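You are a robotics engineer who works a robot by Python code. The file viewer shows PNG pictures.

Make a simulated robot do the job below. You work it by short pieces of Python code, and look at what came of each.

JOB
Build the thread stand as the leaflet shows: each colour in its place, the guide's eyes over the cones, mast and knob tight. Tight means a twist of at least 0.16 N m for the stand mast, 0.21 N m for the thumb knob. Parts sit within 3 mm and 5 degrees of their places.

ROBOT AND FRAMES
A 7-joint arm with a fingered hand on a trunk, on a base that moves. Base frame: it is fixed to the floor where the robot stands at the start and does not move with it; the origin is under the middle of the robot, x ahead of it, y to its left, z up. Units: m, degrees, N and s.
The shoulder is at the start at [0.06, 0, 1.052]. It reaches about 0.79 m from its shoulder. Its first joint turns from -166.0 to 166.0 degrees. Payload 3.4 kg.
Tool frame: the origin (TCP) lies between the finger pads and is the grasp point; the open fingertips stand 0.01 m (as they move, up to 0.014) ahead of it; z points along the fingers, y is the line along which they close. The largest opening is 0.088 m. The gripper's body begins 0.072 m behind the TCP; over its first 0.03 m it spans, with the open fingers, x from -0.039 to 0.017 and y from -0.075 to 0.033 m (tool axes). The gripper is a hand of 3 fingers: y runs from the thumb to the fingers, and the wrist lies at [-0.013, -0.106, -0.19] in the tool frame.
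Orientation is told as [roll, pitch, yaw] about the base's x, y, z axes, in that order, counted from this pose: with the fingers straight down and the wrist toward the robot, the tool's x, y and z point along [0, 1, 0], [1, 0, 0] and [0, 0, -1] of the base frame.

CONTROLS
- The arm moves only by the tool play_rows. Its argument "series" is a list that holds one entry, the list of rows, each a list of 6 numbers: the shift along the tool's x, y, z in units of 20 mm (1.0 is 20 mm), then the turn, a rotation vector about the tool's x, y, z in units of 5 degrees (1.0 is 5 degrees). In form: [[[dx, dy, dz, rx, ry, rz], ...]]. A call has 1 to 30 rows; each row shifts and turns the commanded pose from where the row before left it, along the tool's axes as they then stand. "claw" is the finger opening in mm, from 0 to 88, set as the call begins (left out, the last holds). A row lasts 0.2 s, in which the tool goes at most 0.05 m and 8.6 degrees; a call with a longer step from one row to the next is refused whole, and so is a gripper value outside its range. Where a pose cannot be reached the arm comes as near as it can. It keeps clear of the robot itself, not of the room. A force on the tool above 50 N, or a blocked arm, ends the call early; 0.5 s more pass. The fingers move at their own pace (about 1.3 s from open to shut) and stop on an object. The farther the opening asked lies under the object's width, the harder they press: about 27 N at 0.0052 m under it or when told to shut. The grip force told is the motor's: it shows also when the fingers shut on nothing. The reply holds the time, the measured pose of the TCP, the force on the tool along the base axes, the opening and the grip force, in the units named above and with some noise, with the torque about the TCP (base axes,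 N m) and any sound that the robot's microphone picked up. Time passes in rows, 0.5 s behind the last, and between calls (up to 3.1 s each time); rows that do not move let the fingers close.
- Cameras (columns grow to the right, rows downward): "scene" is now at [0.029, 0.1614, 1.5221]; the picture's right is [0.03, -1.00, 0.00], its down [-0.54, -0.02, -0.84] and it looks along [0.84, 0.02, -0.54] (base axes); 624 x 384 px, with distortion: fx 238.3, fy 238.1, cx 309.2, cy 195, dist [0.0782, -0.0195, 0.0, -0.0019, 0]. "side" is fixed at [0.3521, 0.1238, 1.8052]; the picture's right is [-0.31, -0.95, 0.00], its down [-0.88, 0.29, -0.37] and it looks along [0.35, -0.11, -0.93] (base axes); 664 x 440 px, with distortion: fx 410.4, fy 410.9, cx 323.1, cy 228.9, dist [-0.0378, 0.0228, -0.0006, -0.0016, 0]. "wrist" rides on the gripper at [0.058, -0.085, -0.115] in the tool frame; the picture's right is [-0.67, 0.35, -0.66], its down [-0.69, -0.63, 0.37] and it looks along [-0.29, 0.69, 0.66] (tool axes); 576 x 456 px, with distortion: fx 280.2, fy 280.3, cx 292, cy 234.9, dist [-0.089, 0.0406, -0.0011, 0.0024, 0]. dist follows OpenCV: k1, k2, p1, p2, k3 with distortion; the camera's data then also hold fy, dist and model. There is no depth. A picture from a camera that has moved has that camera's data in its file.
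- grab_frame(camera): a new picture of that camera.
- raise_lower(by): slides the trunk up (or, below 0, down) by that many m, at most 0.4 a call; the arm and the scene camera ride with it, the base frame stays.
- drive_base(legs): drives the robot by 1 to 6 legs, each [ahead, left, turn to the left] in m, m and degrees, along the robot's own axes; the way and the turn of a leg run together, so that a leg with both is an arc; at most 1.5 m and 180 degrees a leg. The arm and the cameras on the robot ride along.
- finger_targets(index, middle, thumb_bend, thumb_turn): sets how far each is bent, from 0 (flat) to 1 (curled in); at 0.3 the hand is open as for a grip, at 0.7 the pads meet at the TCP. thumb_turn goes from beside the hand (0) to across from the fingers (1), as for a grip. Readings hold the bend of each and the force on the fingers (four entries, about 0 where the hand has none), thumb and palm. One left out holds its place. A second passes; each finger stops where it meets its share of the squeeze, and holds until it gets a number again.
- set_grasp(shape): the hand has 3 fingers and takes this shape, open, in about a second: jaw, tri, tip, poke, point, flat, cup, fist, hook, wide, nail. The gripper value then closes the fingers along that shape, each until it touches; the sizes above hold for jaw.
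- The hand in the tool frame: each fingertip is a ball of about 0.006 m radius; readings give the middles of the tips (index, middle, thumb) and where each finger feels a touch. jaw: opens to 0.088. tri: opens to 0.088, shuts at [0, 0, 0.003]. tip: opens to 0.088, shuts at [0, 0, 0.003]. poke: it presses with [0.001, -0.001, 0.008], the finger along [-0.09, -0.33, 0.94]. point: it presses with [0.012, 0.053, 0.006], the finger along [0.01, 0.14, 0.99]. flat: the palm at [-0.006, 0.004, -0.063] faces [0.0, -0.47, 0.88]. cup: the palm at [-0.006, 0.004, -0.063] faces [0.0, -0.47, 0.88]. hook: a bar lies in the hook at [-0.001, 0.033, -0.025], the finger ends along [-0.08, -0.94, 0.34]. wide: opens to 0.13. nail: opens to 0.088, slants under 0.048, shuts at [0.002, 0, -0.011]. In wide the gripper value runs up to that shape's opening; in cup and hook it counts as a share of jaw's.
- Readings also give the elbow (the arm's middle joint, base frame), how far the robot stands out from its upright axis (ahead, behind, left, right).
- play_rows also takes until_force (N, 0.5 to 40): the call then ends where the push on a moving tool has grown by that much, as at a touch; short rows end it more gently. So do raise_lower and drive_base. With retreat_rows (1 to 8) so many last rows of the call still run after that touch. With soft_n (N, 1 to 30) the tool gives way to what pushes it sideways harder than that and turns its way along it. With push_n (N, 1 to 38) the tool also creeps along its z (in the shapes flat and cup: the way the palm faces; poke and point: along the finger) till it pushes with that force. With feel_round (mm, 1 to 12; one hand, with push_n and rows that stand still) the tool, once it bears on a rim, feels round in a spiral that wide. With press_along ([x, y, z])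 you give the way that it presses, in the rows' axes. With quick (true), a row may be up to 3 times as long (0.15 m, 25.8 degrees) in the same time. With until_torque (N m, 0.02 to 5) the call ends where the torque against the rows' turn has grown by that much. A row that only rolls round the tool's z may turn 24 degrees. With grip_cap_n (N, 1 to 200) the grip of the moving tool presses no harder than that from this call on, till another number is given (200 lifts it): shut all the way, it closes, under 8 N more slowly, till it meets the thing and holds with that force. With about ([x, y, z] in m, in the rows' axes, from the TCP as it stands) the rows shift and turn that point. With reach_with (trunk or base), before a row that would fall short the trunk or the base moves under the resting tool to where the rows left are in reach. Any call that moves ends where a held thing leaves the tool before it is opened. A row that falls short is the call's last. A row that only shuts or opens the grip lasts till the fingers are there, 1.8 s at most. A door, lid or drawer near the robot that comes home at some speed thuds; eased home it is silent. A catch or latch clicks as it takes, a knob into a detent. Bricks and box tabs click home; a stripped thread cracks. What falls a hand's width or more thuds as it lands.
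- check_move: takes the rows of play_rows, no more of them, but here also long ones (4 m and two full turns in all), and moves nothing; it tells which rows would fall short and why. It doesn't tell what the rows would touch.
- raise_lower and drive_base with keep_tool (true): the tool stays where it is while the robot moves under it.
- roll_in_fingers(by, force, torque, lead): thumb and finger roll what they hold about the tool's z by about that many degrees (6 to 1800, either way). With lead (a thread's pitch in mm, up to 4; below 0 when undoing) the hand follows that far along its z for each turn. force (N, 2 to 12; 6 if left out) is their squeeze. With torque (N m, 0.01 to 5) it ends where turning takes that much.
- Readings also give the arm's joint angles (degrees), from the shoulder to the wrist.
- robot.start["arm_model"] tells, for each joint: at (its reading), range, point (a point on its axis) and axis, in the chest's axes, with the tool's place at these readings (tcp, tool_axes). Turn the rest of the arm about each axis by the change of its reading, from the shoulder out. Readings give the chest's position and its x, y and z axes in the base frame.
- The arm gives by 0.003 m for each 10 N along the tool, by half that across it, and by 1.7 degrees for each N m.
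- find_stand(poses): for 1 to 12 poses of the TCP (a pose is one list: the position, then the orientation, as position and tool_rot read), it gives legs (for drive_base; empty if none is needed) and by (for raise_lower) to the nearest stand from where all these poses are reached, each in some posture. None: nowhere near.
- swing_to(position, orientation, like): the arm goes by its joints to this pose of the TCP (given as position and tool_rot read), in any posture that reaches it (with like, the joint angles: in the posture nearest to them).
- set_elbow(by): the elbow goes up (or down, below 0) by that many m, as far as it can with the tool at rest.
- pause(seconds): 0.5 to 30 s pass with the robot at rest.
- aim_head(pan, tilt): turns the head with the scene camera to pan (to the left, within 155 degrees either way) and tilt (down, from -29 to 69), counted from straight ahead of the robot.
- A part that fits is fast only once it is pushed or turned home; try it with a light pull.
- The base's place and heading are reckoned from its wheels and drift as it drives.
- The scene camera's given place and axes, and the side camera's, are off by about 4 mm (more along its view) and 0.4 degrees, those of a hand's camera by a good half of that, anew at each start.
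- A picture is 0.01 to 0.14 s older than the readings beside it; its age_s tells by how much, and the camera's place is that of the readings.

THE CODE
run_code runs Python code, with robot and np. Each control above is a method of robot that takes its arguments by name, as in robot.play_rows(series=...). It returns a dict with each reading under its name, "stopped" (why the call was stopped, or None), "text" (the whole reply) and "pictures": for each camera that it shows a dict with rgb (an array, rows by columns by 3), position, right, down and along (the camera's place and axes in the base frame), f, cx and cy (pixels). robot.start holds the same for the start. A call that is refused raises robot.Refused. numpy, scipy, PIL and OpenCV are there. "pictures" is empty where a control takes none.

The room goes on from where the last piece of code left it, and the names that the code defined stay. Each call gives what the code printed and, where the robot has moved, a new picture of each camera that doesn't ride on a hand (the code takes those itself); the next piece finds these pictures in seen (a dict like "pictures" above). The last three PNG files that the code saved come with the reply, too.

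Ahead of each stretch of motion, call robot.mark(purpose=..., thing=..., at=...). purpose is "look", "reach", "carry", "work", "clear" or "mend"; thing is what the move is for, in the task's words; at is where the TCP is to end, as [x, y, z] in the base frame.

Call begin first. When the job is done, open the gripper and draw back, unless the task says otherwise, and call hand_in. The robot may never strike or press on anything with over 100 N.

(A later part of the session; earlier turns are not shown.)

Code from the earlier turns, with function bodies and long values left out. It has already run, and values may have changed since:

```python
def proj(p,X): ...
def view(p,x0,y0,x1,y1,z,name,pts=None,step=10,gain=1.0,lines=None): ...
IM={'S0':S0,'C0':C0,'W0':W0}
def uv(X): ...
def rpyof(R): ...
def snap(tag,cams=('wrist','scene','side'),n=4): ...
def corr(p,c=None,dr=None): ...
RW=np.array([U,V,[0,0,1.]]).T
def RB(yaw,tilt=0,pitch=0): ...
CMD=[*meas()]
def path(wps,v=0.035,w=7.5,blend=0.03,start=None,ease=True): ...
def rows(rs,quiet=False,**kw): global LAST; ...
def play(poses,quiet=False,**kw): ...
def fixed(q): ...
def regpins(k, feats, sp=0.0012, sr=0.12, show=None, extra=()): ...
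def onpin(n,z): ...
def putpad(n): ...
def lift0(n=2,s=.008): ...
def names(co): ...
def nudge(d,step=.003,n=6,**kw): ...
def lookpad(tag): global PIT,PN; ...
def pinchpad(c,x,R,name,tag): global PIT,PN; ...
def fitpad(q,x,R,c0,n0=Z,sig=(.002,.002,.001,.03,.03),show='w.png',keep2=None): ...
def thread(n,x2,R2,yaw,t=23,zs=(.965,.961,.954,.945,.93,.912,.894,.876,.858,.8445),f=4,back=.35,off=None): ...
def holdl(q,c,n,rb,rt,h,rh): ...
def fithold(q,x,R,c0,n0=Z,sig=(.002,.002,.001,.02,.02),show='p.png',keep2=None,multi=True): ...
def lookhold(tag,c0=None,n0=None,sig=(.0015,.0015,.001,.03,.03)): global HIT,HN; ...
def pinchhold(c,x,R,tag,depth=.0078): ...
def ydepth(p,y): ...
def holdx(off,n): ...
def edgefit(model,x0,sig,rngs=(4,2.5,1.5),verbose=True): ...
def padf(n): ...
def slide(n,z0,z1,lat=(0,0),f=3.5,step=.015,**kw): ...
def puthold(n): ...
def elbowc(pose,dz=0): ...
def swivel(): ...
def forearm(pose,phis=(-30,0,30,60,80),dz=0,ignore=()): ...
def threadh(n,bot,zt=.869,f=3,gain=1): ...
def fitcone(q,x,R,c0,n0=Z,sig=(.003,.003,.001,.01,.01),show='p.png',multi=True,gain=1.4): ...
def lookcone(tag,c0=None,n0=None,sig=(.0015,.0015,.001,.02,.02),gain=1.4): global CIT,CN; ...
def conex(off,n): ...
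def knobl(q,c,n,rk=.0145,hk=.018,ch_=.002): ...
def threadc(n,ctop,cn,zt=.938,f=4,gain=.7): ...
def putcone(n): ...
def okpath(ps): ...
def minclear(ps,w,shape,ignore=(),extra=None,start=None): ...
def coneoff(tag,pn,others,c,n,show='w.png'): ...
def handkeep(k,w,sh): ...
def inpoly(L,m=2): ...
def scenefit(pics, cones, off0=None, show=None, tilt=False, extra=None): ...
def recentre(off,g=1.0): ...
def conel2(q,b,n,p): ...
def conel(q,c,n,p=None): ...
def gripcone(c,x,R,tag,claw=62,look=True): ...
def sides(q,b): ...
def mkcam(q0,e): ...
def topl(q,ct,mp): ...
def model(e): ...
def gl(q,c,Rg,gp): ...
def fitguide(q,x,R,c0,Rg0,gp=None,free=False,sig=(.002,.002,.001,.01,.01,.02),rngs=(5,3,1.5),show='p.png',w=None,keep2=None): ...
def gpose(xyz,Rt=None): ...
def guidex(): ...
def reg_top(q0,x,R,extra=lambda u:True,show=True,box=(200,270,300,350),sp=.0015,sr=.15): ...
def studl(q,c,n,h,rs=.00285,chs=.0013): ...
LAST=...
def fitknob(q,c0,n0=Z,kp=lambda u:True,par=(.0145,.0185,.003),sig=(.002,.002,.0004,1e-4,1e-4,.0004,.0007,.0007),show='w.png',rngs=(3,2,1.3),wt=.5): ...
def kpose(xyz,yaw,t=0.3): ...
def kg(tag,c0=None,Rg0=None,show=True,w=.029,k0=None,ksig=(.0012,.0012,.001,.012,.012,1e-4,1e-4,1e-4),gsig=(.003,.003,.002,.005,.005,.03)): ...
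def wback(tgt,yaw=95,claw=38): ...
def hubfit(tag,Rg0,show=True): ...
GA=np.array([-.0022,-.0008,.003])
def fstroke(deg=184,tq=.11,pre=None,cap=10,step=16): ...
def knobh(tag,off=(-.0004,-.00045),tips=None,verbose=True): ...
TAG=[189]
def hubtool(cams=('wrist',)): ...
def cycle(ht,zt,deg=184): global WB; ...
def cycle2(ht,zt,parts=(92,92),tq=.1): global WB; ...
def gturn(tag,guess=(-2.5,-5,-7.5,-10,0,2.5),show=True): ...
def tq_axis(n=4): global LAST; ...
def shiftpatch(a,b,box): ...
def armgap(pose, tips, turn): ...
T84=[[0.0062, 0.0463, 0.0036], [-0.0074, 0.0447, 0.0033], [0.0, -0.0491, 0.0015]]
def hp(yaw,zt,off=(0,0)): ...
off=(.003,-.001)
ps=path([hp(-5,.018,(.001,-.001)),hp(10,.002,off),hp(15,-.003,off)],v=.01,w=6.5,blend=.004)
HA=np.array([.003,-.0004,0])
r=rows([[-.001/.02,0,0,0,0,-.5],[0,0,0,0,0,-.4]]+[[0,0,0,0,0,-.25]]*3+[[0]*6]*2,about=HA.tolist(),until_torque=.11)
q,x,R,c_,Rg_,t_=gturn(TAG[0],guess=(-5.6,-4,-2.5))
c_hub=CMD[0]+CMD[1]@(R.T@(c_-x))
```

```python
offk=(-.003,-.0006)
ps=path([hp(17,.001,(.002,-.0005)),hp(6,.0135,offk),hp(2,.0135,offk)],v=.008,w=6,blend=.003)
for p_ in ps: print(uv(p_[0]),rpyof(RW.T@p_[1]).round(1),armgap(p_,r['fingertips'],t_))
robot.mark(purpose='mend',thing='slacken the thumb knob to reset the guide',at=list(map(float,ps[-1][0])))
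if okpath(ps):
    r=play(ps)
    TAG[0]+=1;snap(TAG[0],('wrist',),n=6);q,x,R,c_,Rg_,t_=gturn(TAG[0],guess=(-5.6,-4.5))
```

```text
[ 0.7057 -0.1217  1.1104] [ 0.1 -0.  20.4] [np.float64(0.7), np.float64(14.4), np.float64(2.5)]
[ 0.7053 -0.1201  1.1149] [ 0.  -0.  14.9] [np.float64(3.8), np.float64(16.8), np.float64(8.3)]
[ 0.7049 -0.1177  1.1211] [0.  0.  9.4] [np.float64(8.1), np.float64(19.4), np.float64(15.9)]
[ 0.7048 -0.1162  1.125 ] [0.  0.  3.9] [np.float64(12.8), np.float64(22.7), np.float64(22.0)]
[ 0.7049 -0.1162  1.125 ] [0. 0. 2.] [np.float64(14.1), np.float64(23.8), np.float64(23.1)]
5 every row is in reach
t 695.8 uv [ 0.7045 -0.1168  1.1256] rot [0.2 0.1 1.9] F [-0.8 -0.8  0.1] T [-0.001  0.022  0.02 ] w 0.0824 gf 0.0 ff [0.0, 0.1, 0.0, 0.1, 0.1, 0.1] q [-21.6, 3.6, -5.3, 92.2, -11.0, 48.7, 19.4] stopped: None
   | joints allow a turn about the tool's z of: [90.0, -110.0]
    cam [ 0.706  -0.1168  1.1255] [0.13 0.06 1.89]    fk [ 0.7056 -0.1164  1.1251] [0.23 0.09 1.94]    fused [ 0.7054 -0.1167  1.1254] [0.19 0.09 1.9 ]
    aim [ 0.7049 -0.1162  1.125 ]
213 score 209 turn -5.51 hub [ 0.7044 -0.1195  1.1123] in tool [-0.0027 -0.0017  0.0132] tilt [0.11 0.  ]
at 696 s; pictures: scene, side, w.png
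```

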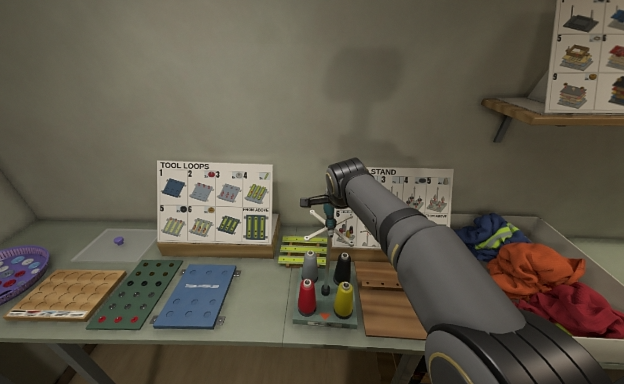

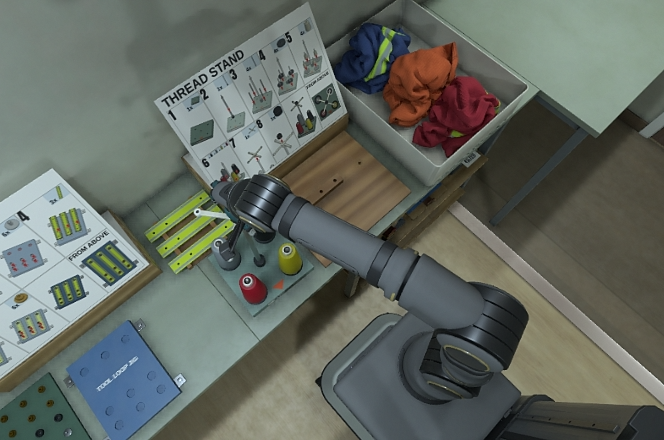

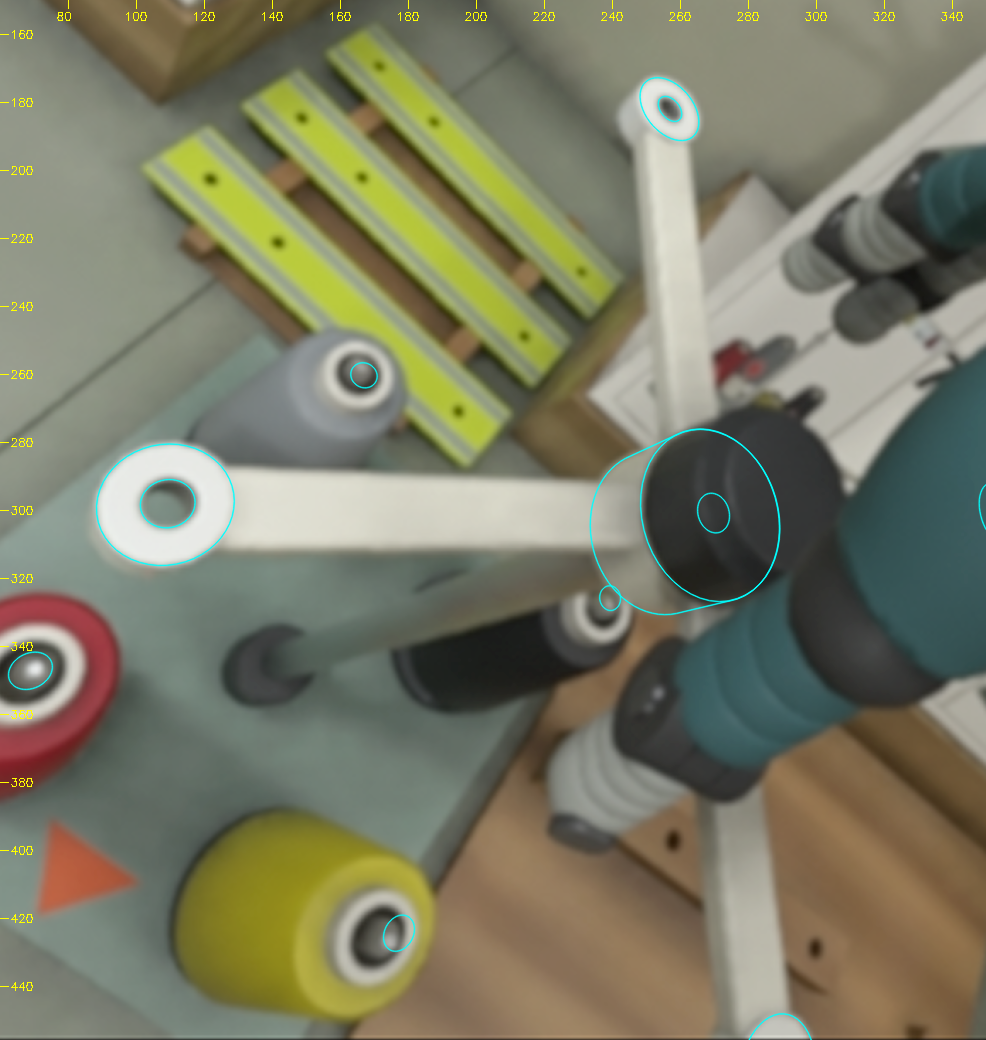

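```python
r=rows([[0,-.0009/.02,0,0,0,0]]+[[0]*6]*7,claw=0,grip_cap_n=27,soft_n=2.5)
print(r['fingertips'])
if np.linalg.norm(r['mean force'][:2])<4.5 and r['gripper_force']>20:
    r=rows([[-.0002/.02,0,0,0,0,-.6]]*4+[[0]*6]*2,about=GA.tolist(),until_torque=.28)
    print(r['fingertips'])
TAG[0]+=1;snap(TAG[0],('wrist',),n=6);q,x,R,c_,Rg_,t_=gturn(TAG[0],guess=(-5.6,-4,-2,0))
```

```text
t 700.0 uv [ 0.7042 -0.1166  1.1257] rot [0.2 0.  1.8] F [2.1 0.7 0.2] T [-0.021 -0.046 -0.02 ] w 0.0156 gf 18.9 ff [9.6, 8.8, 0.1, 0.0, 17.1, 0.0] q [-21.6, 3.5, -5.3, 92.3, -11.1, 48.7, 19.6] stopped: None
   | mean force: [0.57, 0.78, 0.06]
   | touch: [[0.0072, 0.0088, 0.004], [-0.0076, 0.0124, 0.0033], [0.0001, -0.0156, 0.0027]]
   | joints allow a turn about the tool's z of: [90.0, -110.0]
    cam [ 0.7059 -0.1166  1.1256] [0.14 0.02 1.83]    fk [ 0.7055 -0.1166  1.1252] [0.26 0.08 1.79]    fused [ 0.7052 -0.1166  1.1255] [0.2  0.03 1.8 ]
[[0.0082, 0.0114, 0.0039], [-0.0077, 0.015, 0.0027], [0.0008, -0.0178, 0.0018]]
214 score 210 turn -5.43 hub [ 0.7043 -0.1196  1.1123] in tool [-0.003  -0.0017  0.0133] tilt [ 0.1 -0. ]
at 700 s; pictures: scene, side, w.png
```

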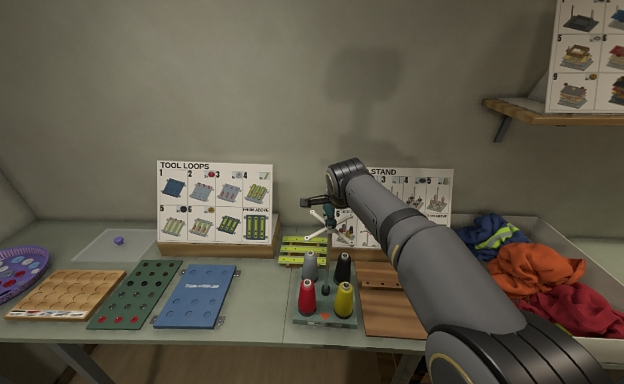

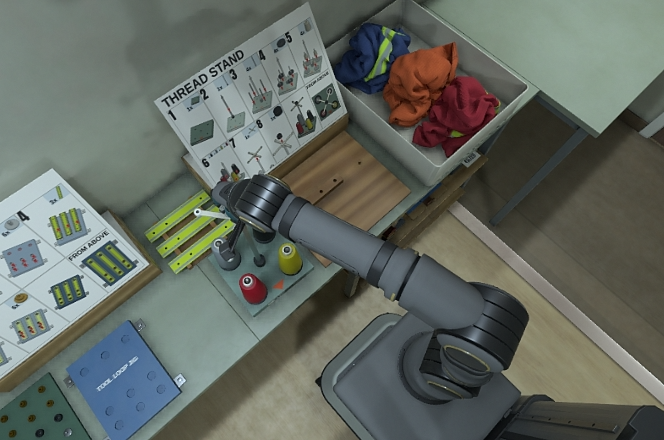

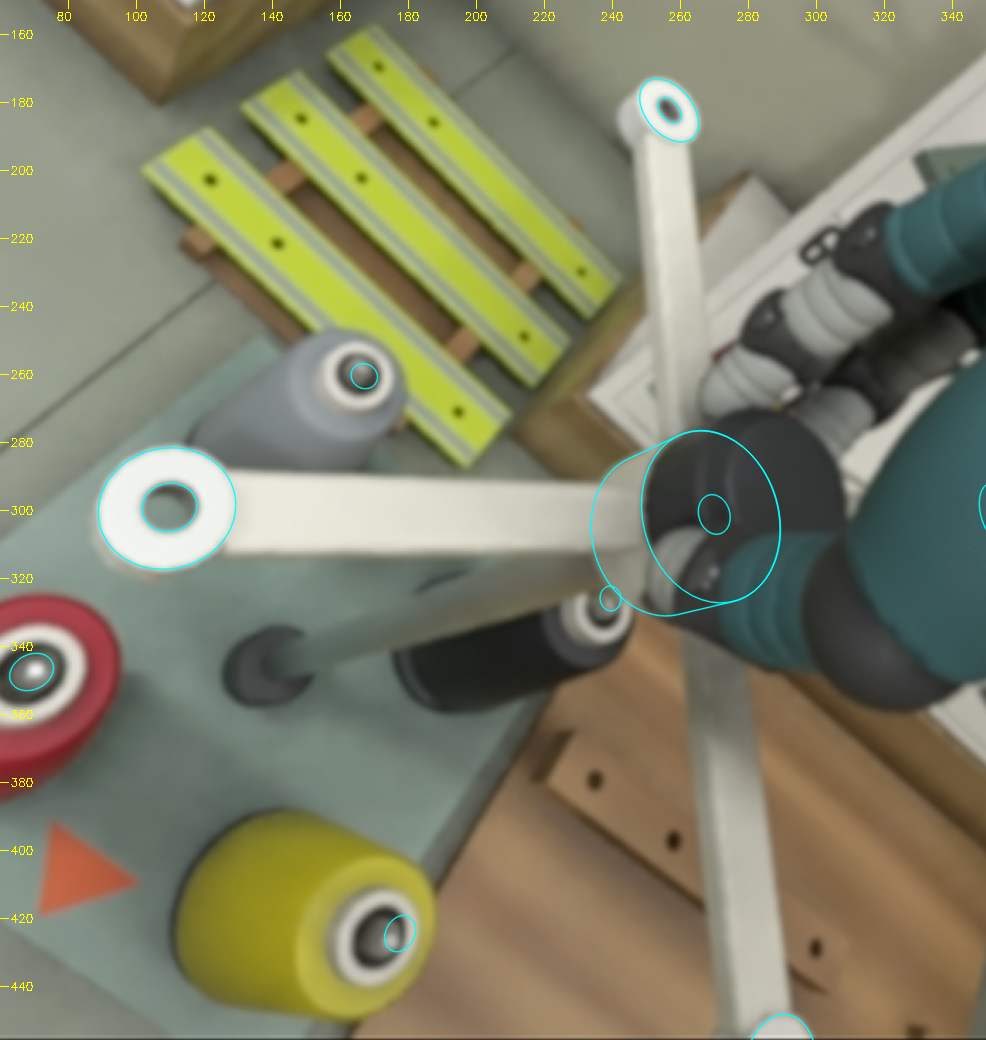

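```python
r=rows([[0]*6]+[[-.0002/.02,0,0,0,0,-.6]]*4+[[0]*6]*2,about=GA.tolist(),claw=0,grip_cap_n=27,until_torque=.28)
print(r['fingertips'])
TAG[0]+=1;snap(TAG[0],('wrist',),n=6);q,x,R,c_,Rg_,t_=gturn(TAG[0],guess=(-5.6,-4,-2,0))
```

```text
t 701.6 uv [ 0.7043 -0.1148  1.1253] rot [-0.1 -0.1 13.9] F [0.2 2.  1.1] T [-0.002 -0.054 -0.08 ] w 0.0157 gf 26.8 ff [11.7, 16.2, 0.0, 0.0, 23.4, 0.0] q [-18.5, 3.2, -5.6, 92.7, 0.9, 47.0, -0.9] stopped: None
   | mean force: [-0.2, 1.51, -0.03]
   | touch: [[0.0056, 0.0099, 0.0034], [-0.0082, 0.012, 0.0046], [0.0018, -0.0141, 0.0026]]
   | joints allow a turn about the tool's z of: [100.0, -100.0]
    cam [ 0.7053 -0.1159  1.1254] [-0.04 -0.07 13.89]    fk [ 0.7046 -0.1167  1.1252] [ 0.01 -0.09 13.75]    fused [ 0.7047 -0.1158  1.1253] [-0.04 -0.09 13.84]
[[0.0084, 0.0123, 0.0027], [-0.0113, 0.0153, 0.0032], [0.0046, -0.0177, 0.0016]]
215 score 185 turn -5.05 hub [ 0.7051 -0.1194  1.1118] in tool [-0.0034 -0.0011  0.0135] tilt [ 0.04 -0.02]
at 702 s; pictures: scene, side, w.png
```

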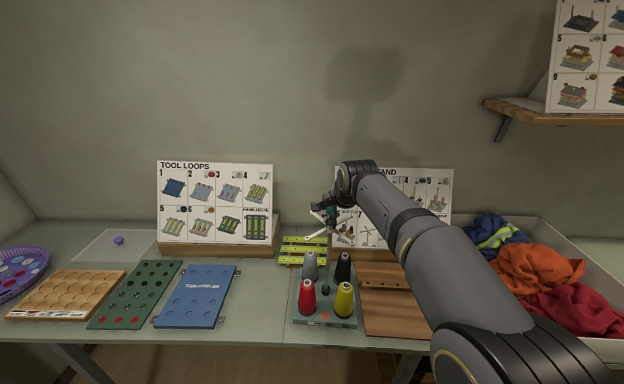

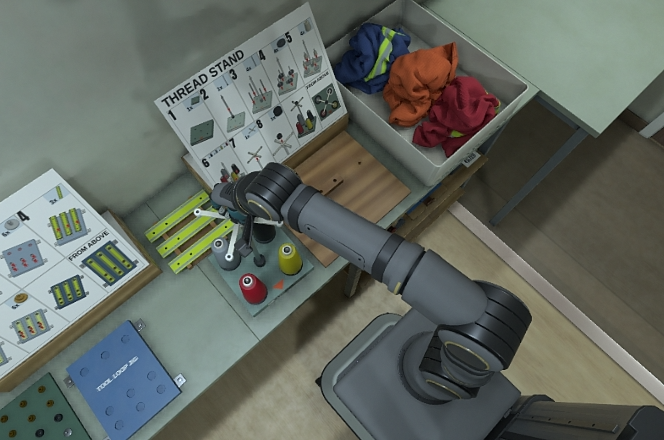

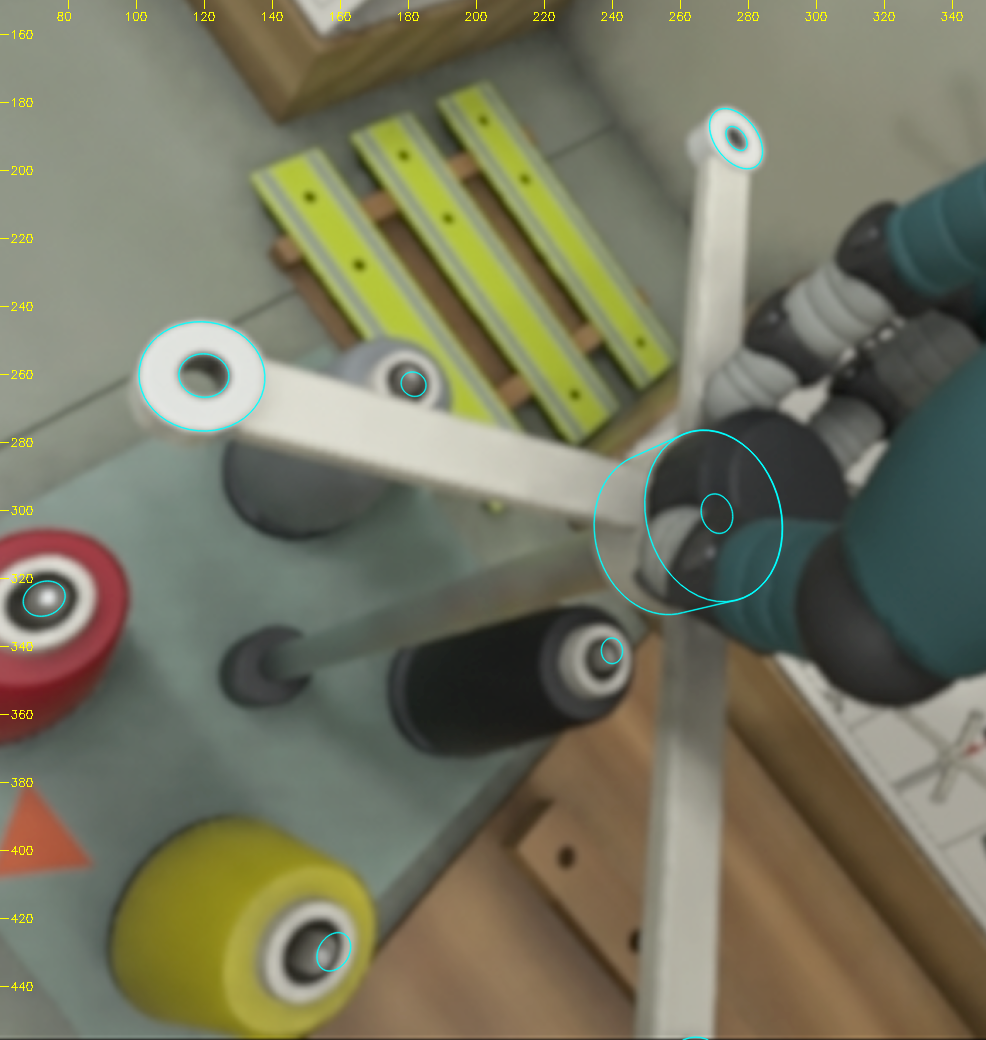

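```python
def kstep(deg,tq=.15,relief=True,guess=None,show=False,n=3):
    global q,x,R,c_,Rg_,t_
    F=np.array(LAST['mean force']) if 'mean force' in LAST else np.array(LAST['ft_force'])
    d=CMD[1].T@(F*[1,1,0])*.0003*relief
    r=rows([list(np.r_[d/n/.02,0,0,deg/n/5])]*n+[[0]*6]*2,about=GA.tolist(),until_torque=tq,quiet=True)
    print('yaw %.1f'%rpyof(RW.T@CMD[1])[2],'T',r['ft_torque'],'F',(RW.T@np.array(r.get('mean force',r['ft_force']))).round(1),r['finger forces'],r['fingertips'],r['stopped'],[l for l in r['text'].split('\n') if 'sound' in l or 'heard' in l])
    TAG[0]+=1;snap(TAG[0],('wrist',),n=4);q,x,R,c_,Rg_,t_=gturn(TAG[0],guess=guess or (t_,t_+2.5,t_-2.5,t_+5),show=show)
    return r
for i in range(2):
    r=kstep(-8,show=True)
    if t_>-3.5 or r['stopped'] or np.linalg.norm(r['ft_force'][:2])>5.5: break
```

```text
yaw 20.4 T [0.03, -0.04, -0.19] F [-0.7  1.2  0.5] [10.8, 19.7, 0.0, 0.1, 26.3, 0.0] [[0.0067, 0.0116, 0.0032], [-0.0113, 0.0137, 0.0028], [0.0049, -0.0171, 0.0018]] stopped in row 4: the torque grew by the amount asked; the commanded pose is now the measured one []
216 score 188 turn -4.51 hub [ 0.704  -0.1185  1.1121] in tool [-0.0033 -0.0015  0.0136] tilt [ 0.01 -0.02]
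at 703 s; pictures: scene, side, w.png
```

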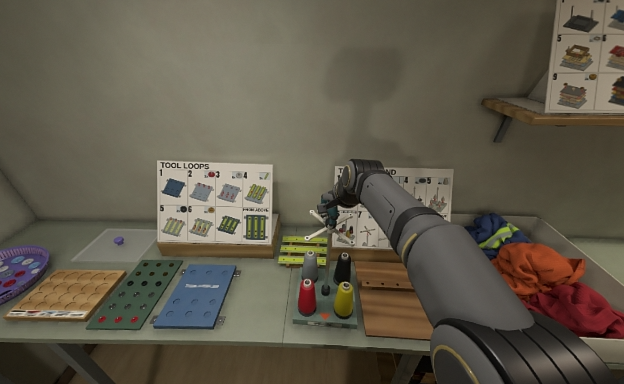

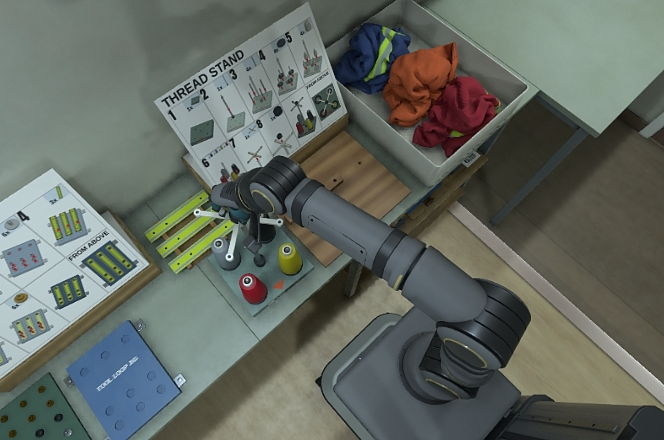

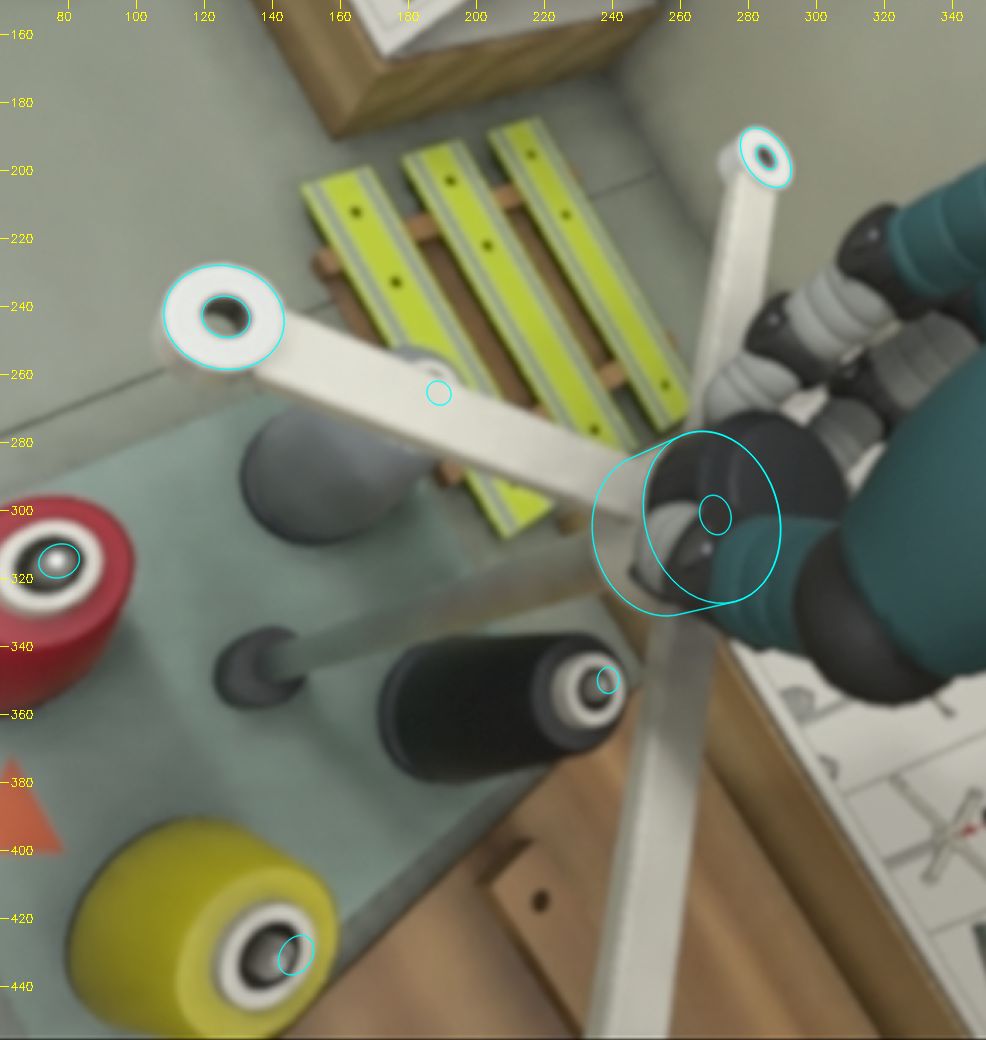

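```python
r=kstep(-6,tq=.14,show=True)
```

```text
yaw 26.8 T [0.07, -0.01, -0.13] F [-5.5  4.3  0.1] [10.2, 18.7, 0.1, 0.0, 25.7, 0.0] [[0.0082, 0.0059, 0.0017], [-0.008, 0.0159, 0.0031], [-0.0073, -0.0172, 0.001]] None []
217 score 188 turn -4.67 hub [ 0.7044 -0.1192  1.1108] in tool [-0.0077 -0.0002  0.0134] tilt [ 0. -0.]
at 705 s; pictures: scene, side, w.png
```

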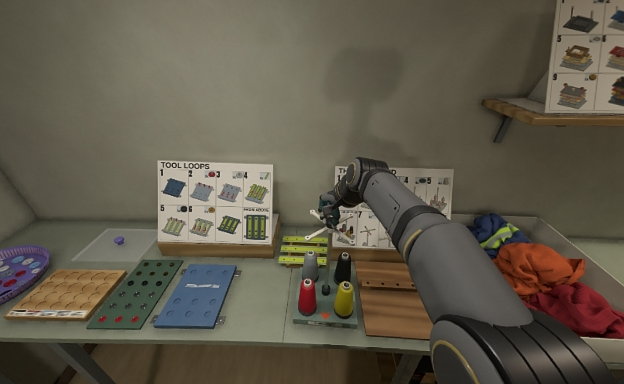

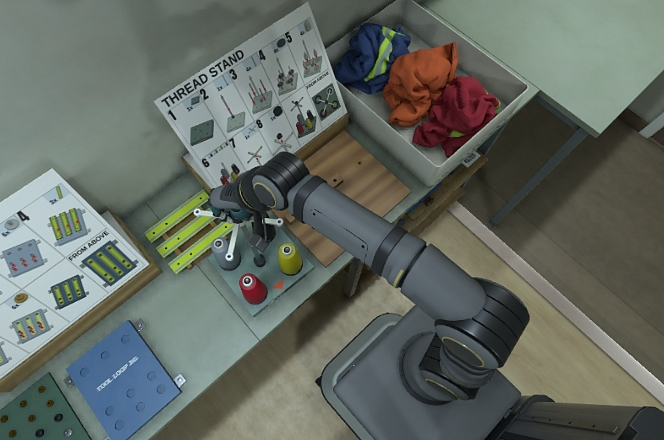

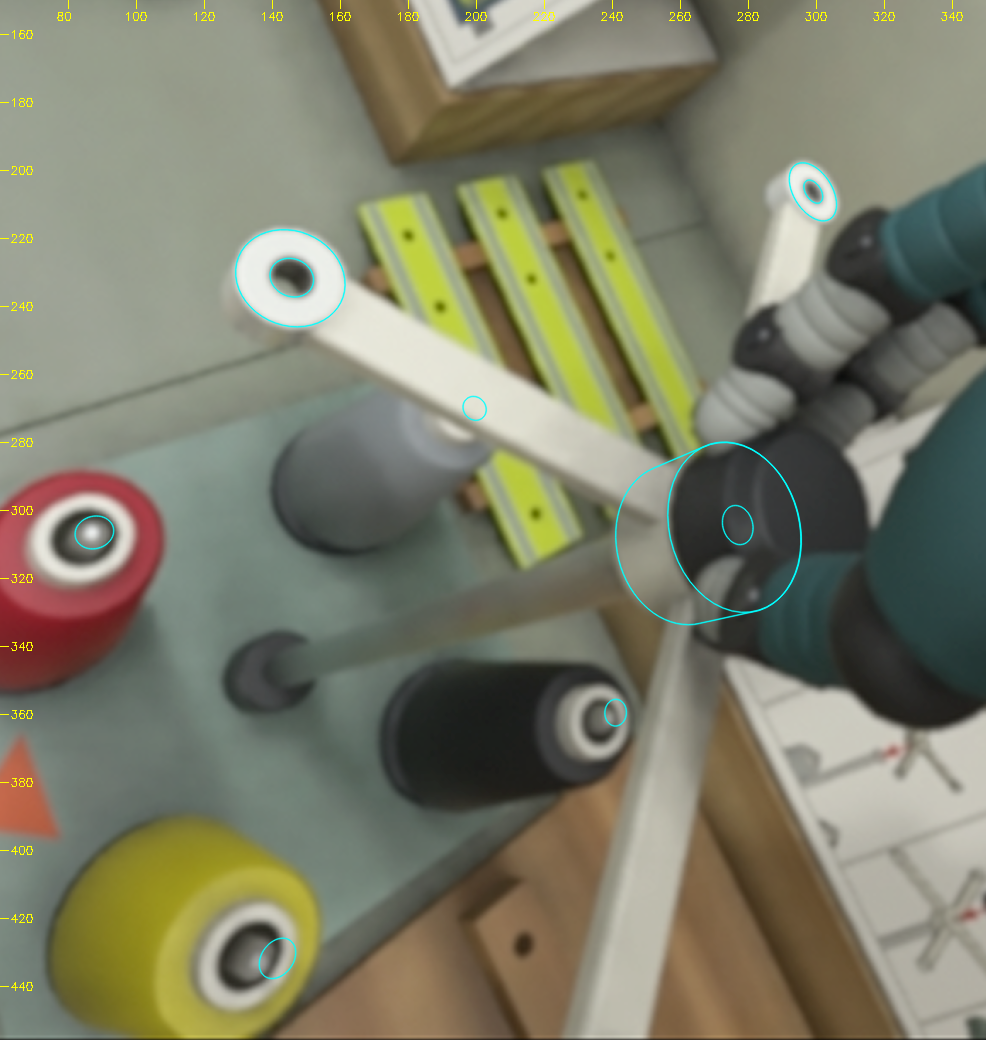

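```python
robot.mark(purpose='mend',thing='thread guide: eyes back over the cones',at=list(map(float,hp(15,-.004,(.003,-.0004))[0])))
r=rows([[0]*6],claw=84)
TAG[0]+=1;snap(TAG[0],n=6);q,x,R,c_,Rg_,t_=gturn(TAG[0],guess=(-5.5,-4.5))
c_hub=CMD[0]+CMD[1]@(R.T@(c_-x));T84=r['fingertips'];print(T84)
for nm,box in (('red top',(238,272,256,289)),('yellow top',(279,243,295,258)),('grey top',(211,237,226,251)),('triangle',(269,276,287,292)),('corner',(245,305,265,320))):
    print(nm,shiftpatch('S179','S%d'%TAG[0],box))
off=(.003,-.0004)
ps=path([hp(16,.012,(0,-.0004)),hp(13,.003,off),hp(15,-.004,off)],v=.008,w=6,blend=.003)
for p_ in ps: print(uv(p_[0]),rpyof(RW.T@p_[1]).round(1),armgap(p_,T84,t_))
```

```text
t 707.6 uv [ 0.7016 -0.112   1.1237] rot [-0.4 -0.3 26.7] F [ 0.5 -0.2 -0.6] T [ 0.001 -0.022  0.03 ] w 0.0806 gf 0.0 ff [0.0, 0.0, 0.0, 0.0, 0.0, 0.1] q [-15.5, 4.0, -5.4, 92.0, 13.2, 48.5, -22.1] stopped: None
   | mean force: [-0.62, -0.11, -0.05]
   | joints allow a turn about the tool's z of: [120.0, -90.0]
    cam [ 0.7006 -0.1124  1.1237] [-0.52 -0.3  26.9 ]    fk [ 0.7022 -0.1108  1.1251] [-0.46 -0.28 26.79]    fused [ 0.7015 -0.1117  1.1242] [-0.46 -0.29 26.79]
218 score 209 turn -5.63 hub [ 0.7033 -0.1192  1.1107] in tool [-0.0072 -0.0007  0.0131] tilt [-0.02 -0.02]
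[[0.0074, 0.0487, 0.0027], [-0.0074, 0.0481, 0.0026], [0.0001, -0.0489, 0.0023]]
red top [ 0.02 -0.01]
yellow top [ 0.   -0.04]
grey top [0.02 0.01]
triangle [0.02 0.01]
corner [0.01 0.01]
[ 0.7021 -0.1132  1.1239] [-0.4 -0.2 24.4] [np.float64(4.3), np.float64(7.9), np.float64(10.7)]
[ 0.7035 -0.1161  1.1235] [-0.1 -0.1 19.6] [np.float64(4.0), np.float64(12.8), np.float64(11.0)]
[ 0.7046 -0.1188  1.1215] [-0.  -0.  15.6] [np.float64(5.3), np.float64(17.0), np.float64(10.4)]
[ 0.7051 -0.1208  1.1156] [ 0.   0.  13.6] [np.float64(6.0), np.float64(19.0), np.float64(8.1)]
[ 0.7053 -0.1213  1.1094] [ 0.   0.  14.4] [np.float64(5.8), np.float64(18.9), np.float64(6.9)]
[ 0.7053 -0.1213  1.1071] [ 0.  0. 15.] [np.float64(5.3), np.float64(18.5), np.float64(6.4)]
at 708 s; pictures: scene, side, w.png
```

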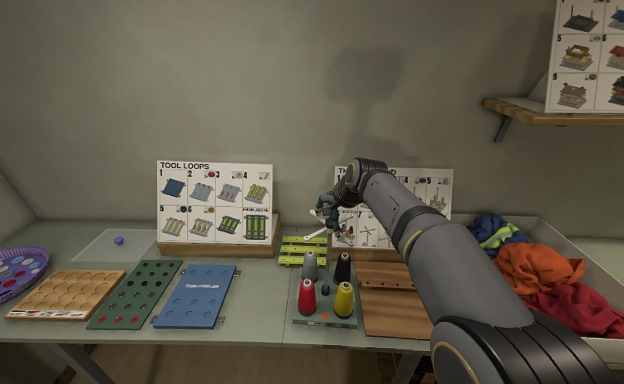

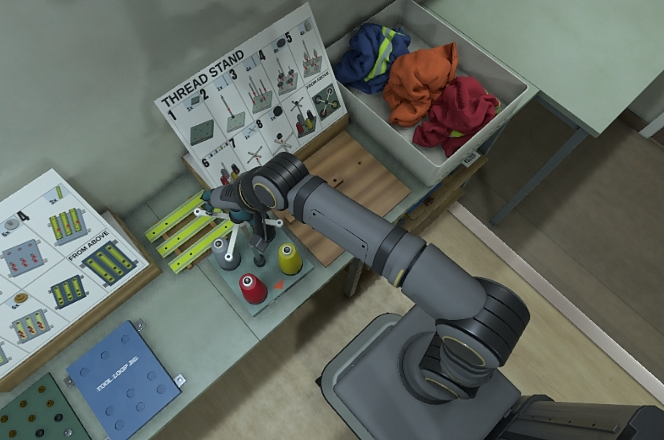

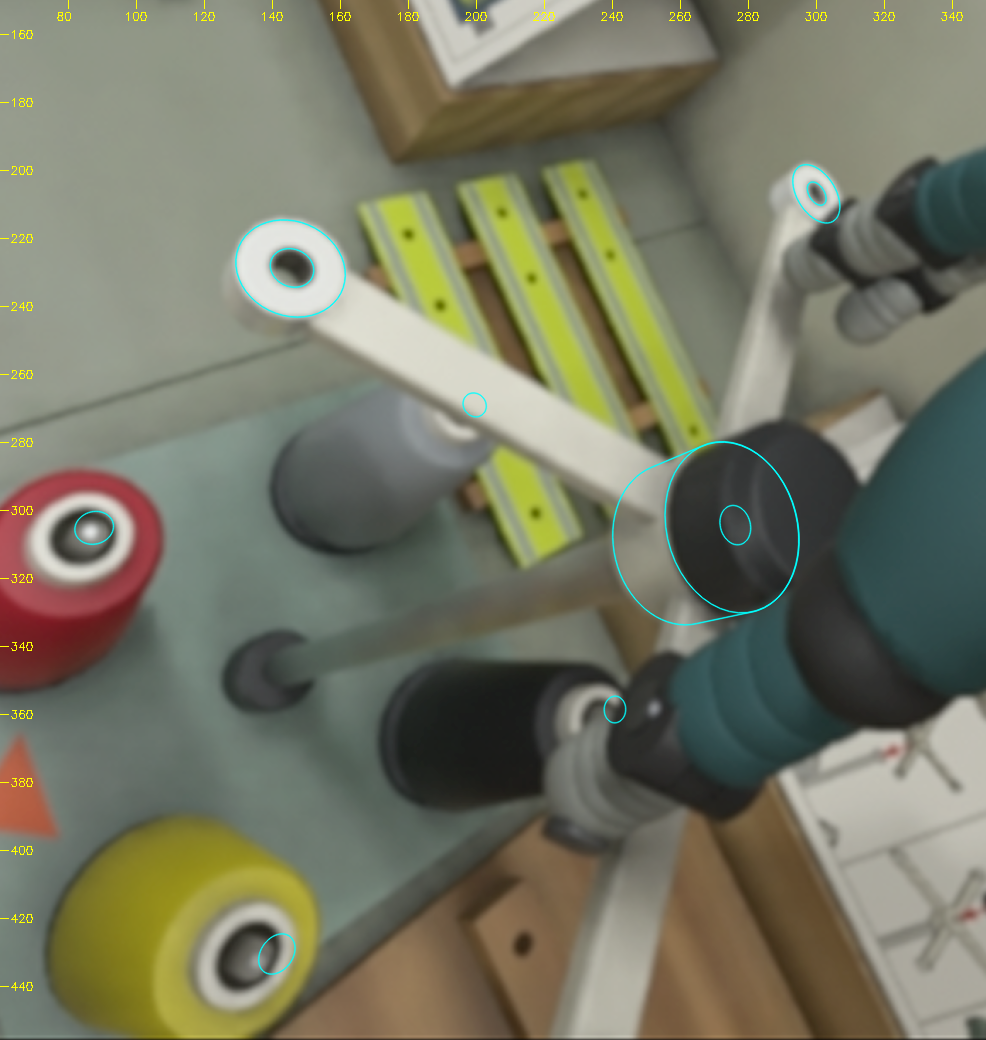

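```python
if okpath(ps):
    r=play(ps)
    TAG[0]+=1;snap(TAG[0],('wrist',),n=4);q,x,R,c_,Rg_,t_=gturn(TAG[0],guess=(-5.6,),show=False)
    hit=R.T@(c_-x);c_hub=CMD[0]+CMD[1]@hit;g=armgap(CMD,r['fingertips'],t_);print(g)
    HA=np.array([.0034,-.0004,0]);e=hit-np.array([.0034,-.0004,-.004])
    if np.linalg.norm(e)<.003:
        r=rows([list(np.r_[e*.9/.02,0,0,-.5]),[0,0,0,0,0,-.5]]+[[0,0,0,0,0,-.3]]*3+[[0]*6]*2,about=HA.tolist(),until_torque=.2)
        print(r['fingertips'])
        TAG[0]+=1;snap(TAG[0],('wrist',),n=4);q,x,R,c_,Rg_,t_=gturn(TAG[0],guess=(-5.6,-4,-2.5))
```

```text
6 every row is in reach
t 709.4 uv [ 0.709  -0.1239  1.1086] rot [ 0.3  0.  14.9] F [-0.6 -0.1 -0.2] T [0.008 0.018 0.01 ] w 0.0808 gf 0.0 ff [0.1, 0.0, 0.0, 0.0, 0.0, 0.0] q [-17.1, 4.0, -6.0, 94.6, 3.7, 44.5, -5.1] stopped: None
   | joints allow a turn about the tool's z of: [110.0, -100.0]
    cam [ 0.7095 -0.1233  1.1093] [ 0.07  0.01 14.88]    fk [ 0.7094 -0.1227  1.1107] [ 0.16 -0.01 14.85]    fused [ 0.7093 -0.1233  1.1095] [ 0.18  0.   14.87]
    aim [ 0.7053 -0.1213  1.1071]
219 score 208 turn -5.63 hub [ 0.705  -0.1182  1.1115] in tool [ 0.0061 -0.003  -0.0022] tilt [ 0.04 -0.02]
[np.float64(8.7), np.float64(22.5), np.float64(2.6)]
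at 709 s; pictures: scene, side
```

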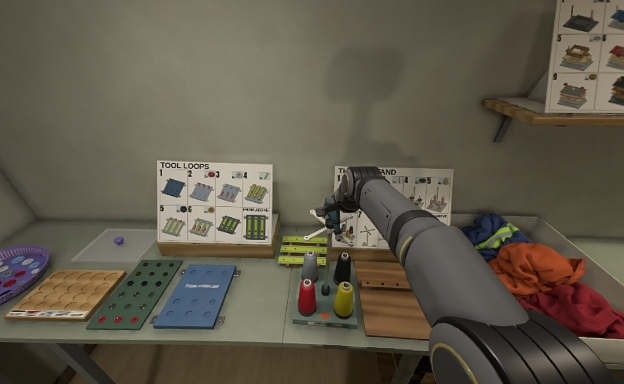

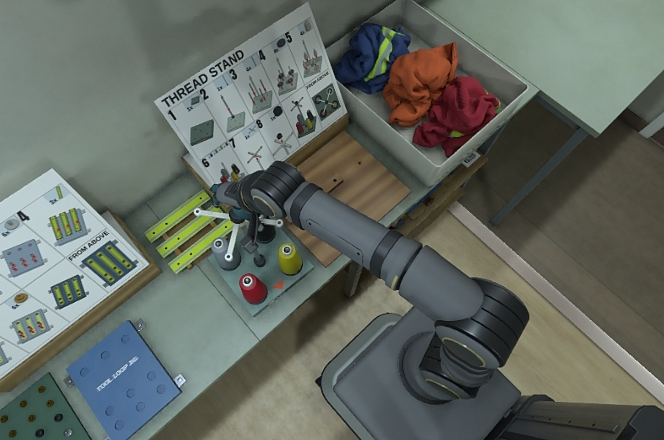

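```python
r=rows([list(np.r_[e*.8/.02,0,0,-.3]),[0,0,0,0,0,-.5]]+[[0,0,0,0,0,-.3]]*3+[[0]*6]*2,about=HA.tolist(),until_torque=.2)
print(r['fingertips'])
TAG[0]+=1;snap(TAG[0],('wrist',),n=4);q,x,R,c_,Rg_,t_=gturn(TAG[0],guess=(-5.6,-4,-2.5))
```

```text
t 710.9 uv [ 0.705  -0.1219  1.1071] rot [-0.2  0.1 23.2] F [0.3 0.1 0.7] T [ 0.032 -0.026 -0.12 ] w 0.0803 gf 0.1 ff [1.1, 0.0, 0.0, 0.1, 1.1, 0.0] q [-14.9, 4.4, -5.7, 94.6, 12.2, 45.4, -19.5] stopped: None
   | mean force: [0.18, 0.5, 0.2]
   | touch: [[0.0115, 0.0433, -0.0038], -, [-0.0039, -0.046, -0.0019]]
   | joints allow a turn about the tool's z of: [120.0, -90.0]
    cam [ 0.7057 -0.1228  1.1073] [-0.11  0.01 23.43]    fk [ 0.7066 -0.1206  1.1082] [ 0.   -0.02 23.28]    fused [ 0.7058 -0.1217  1.1075] [-0.1   0.03 23.3 ]
[[0.0073, 0.0471, 0.0028], [-0.0074, 0.0481, 0.0026], [0.0011, -0.0493, 0.0019]]
220 score 194 turn -5.20 hub [ 0.7037 -0.1195  1.1118] in tool [ 0.0038 -0.0005 -0.0045] tilt [-0.   -0.02]
at 711 s; pictures: scene, side, w.png
```

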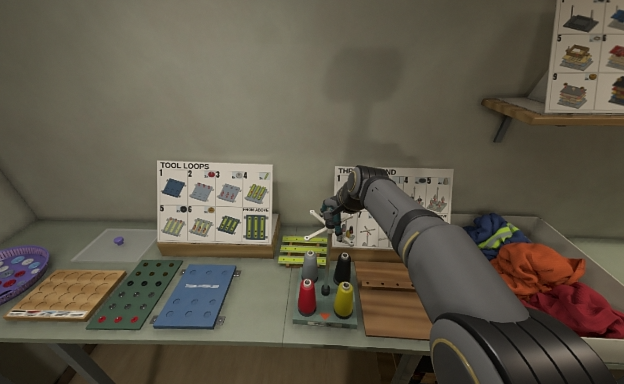

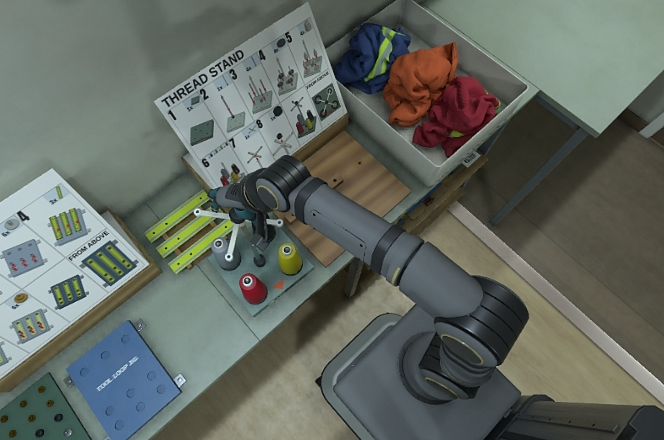

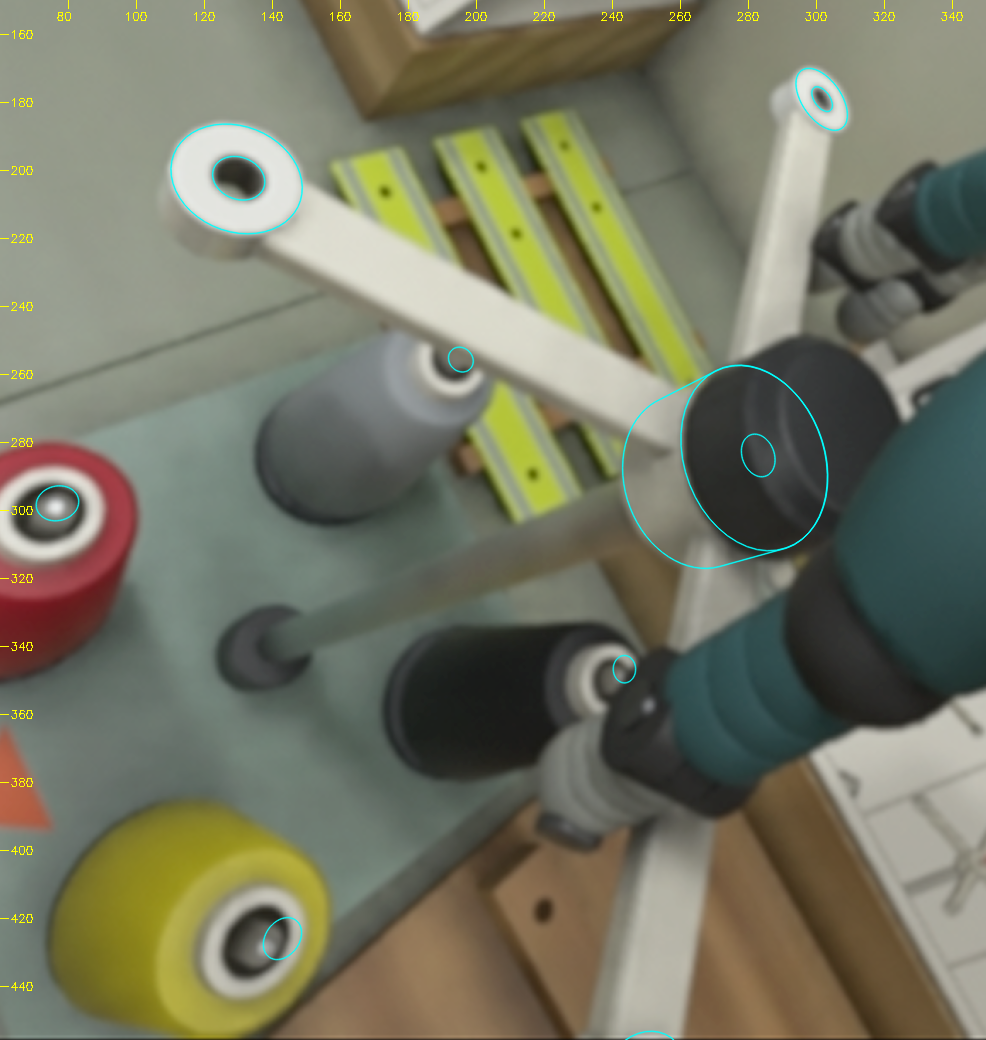

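```python
def gstep(deg,tq=.2,show=False):
    global q,x,R,c_,Rg_,t_
    r=rows([[0,0,0,0,0,deg/2/5]]*2+[[0]*6]*2,about=HA.tolist(),until_torque=tq,quiet=True)
    print('yaw %.1f'%rpyof(RW.T@CMD[1])[2],'T',r['ft_torque'],'F',(RW.T@np.array(r.get('mean force',r['ft_force']))).round(1),r['finger forces'],r['fingertips'],r['stopped'],[l for l in r['text'].split('\n') if 'sound' in l or 'heard' in l])
    TAG[0]+=1;snap(TAG[0],('wrist',),n=4);q,x,R,c_,Rg_,t_=gturn(TAG[0],guess=(t_,t_+2,t_-2),show=show)
    return r
for i in range(2):
    r=gstep(-2,show=True)
    if t_>-2.2 or r['stopped'] or abs(r['ft_torque'][2])>.27 or np.linalg.norm(r['ft_force'][:2])>4: break
```

```text
yaw 24.9 T [-0.02, 0.02, -0.23] F [ 0.1  0.8 -0.1] [2.3, 0.0, 0.0, 0.0, 2.6, 0.0] [[0.0073, 0.0471, 0.0028], [-0.0074, 0.0481, 0.0026], [0.0002, -0.0484, 0.0006]] None []
221 score 174 turn -4.11 hub [ 0.7029 -0.1188  1.1121] in tool [ 0.004  -0.0001 -0.0052] tilt [-0.04 -0.01]
yaw 26.8 T [0.0, 0.01, -0.31] F [-1.5  0.3 -0.9] [3.4, 0.0, 0.0, 0.0, 4.2, 0.0] [[0.0072, 0.0405, 0.0049], [-0.0074, 0.0481, 0.0026], [0.0018, -0.0457, 0.0024]] None []
222 score 202 turn -0.82 hub [ 0.7039 -0.1194  1.1107] in tool [ 0.0045 -0.0001 -0.0046] tilt [0.06 0.  ]
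at 717 s; pictures: scene, side, w.png
```

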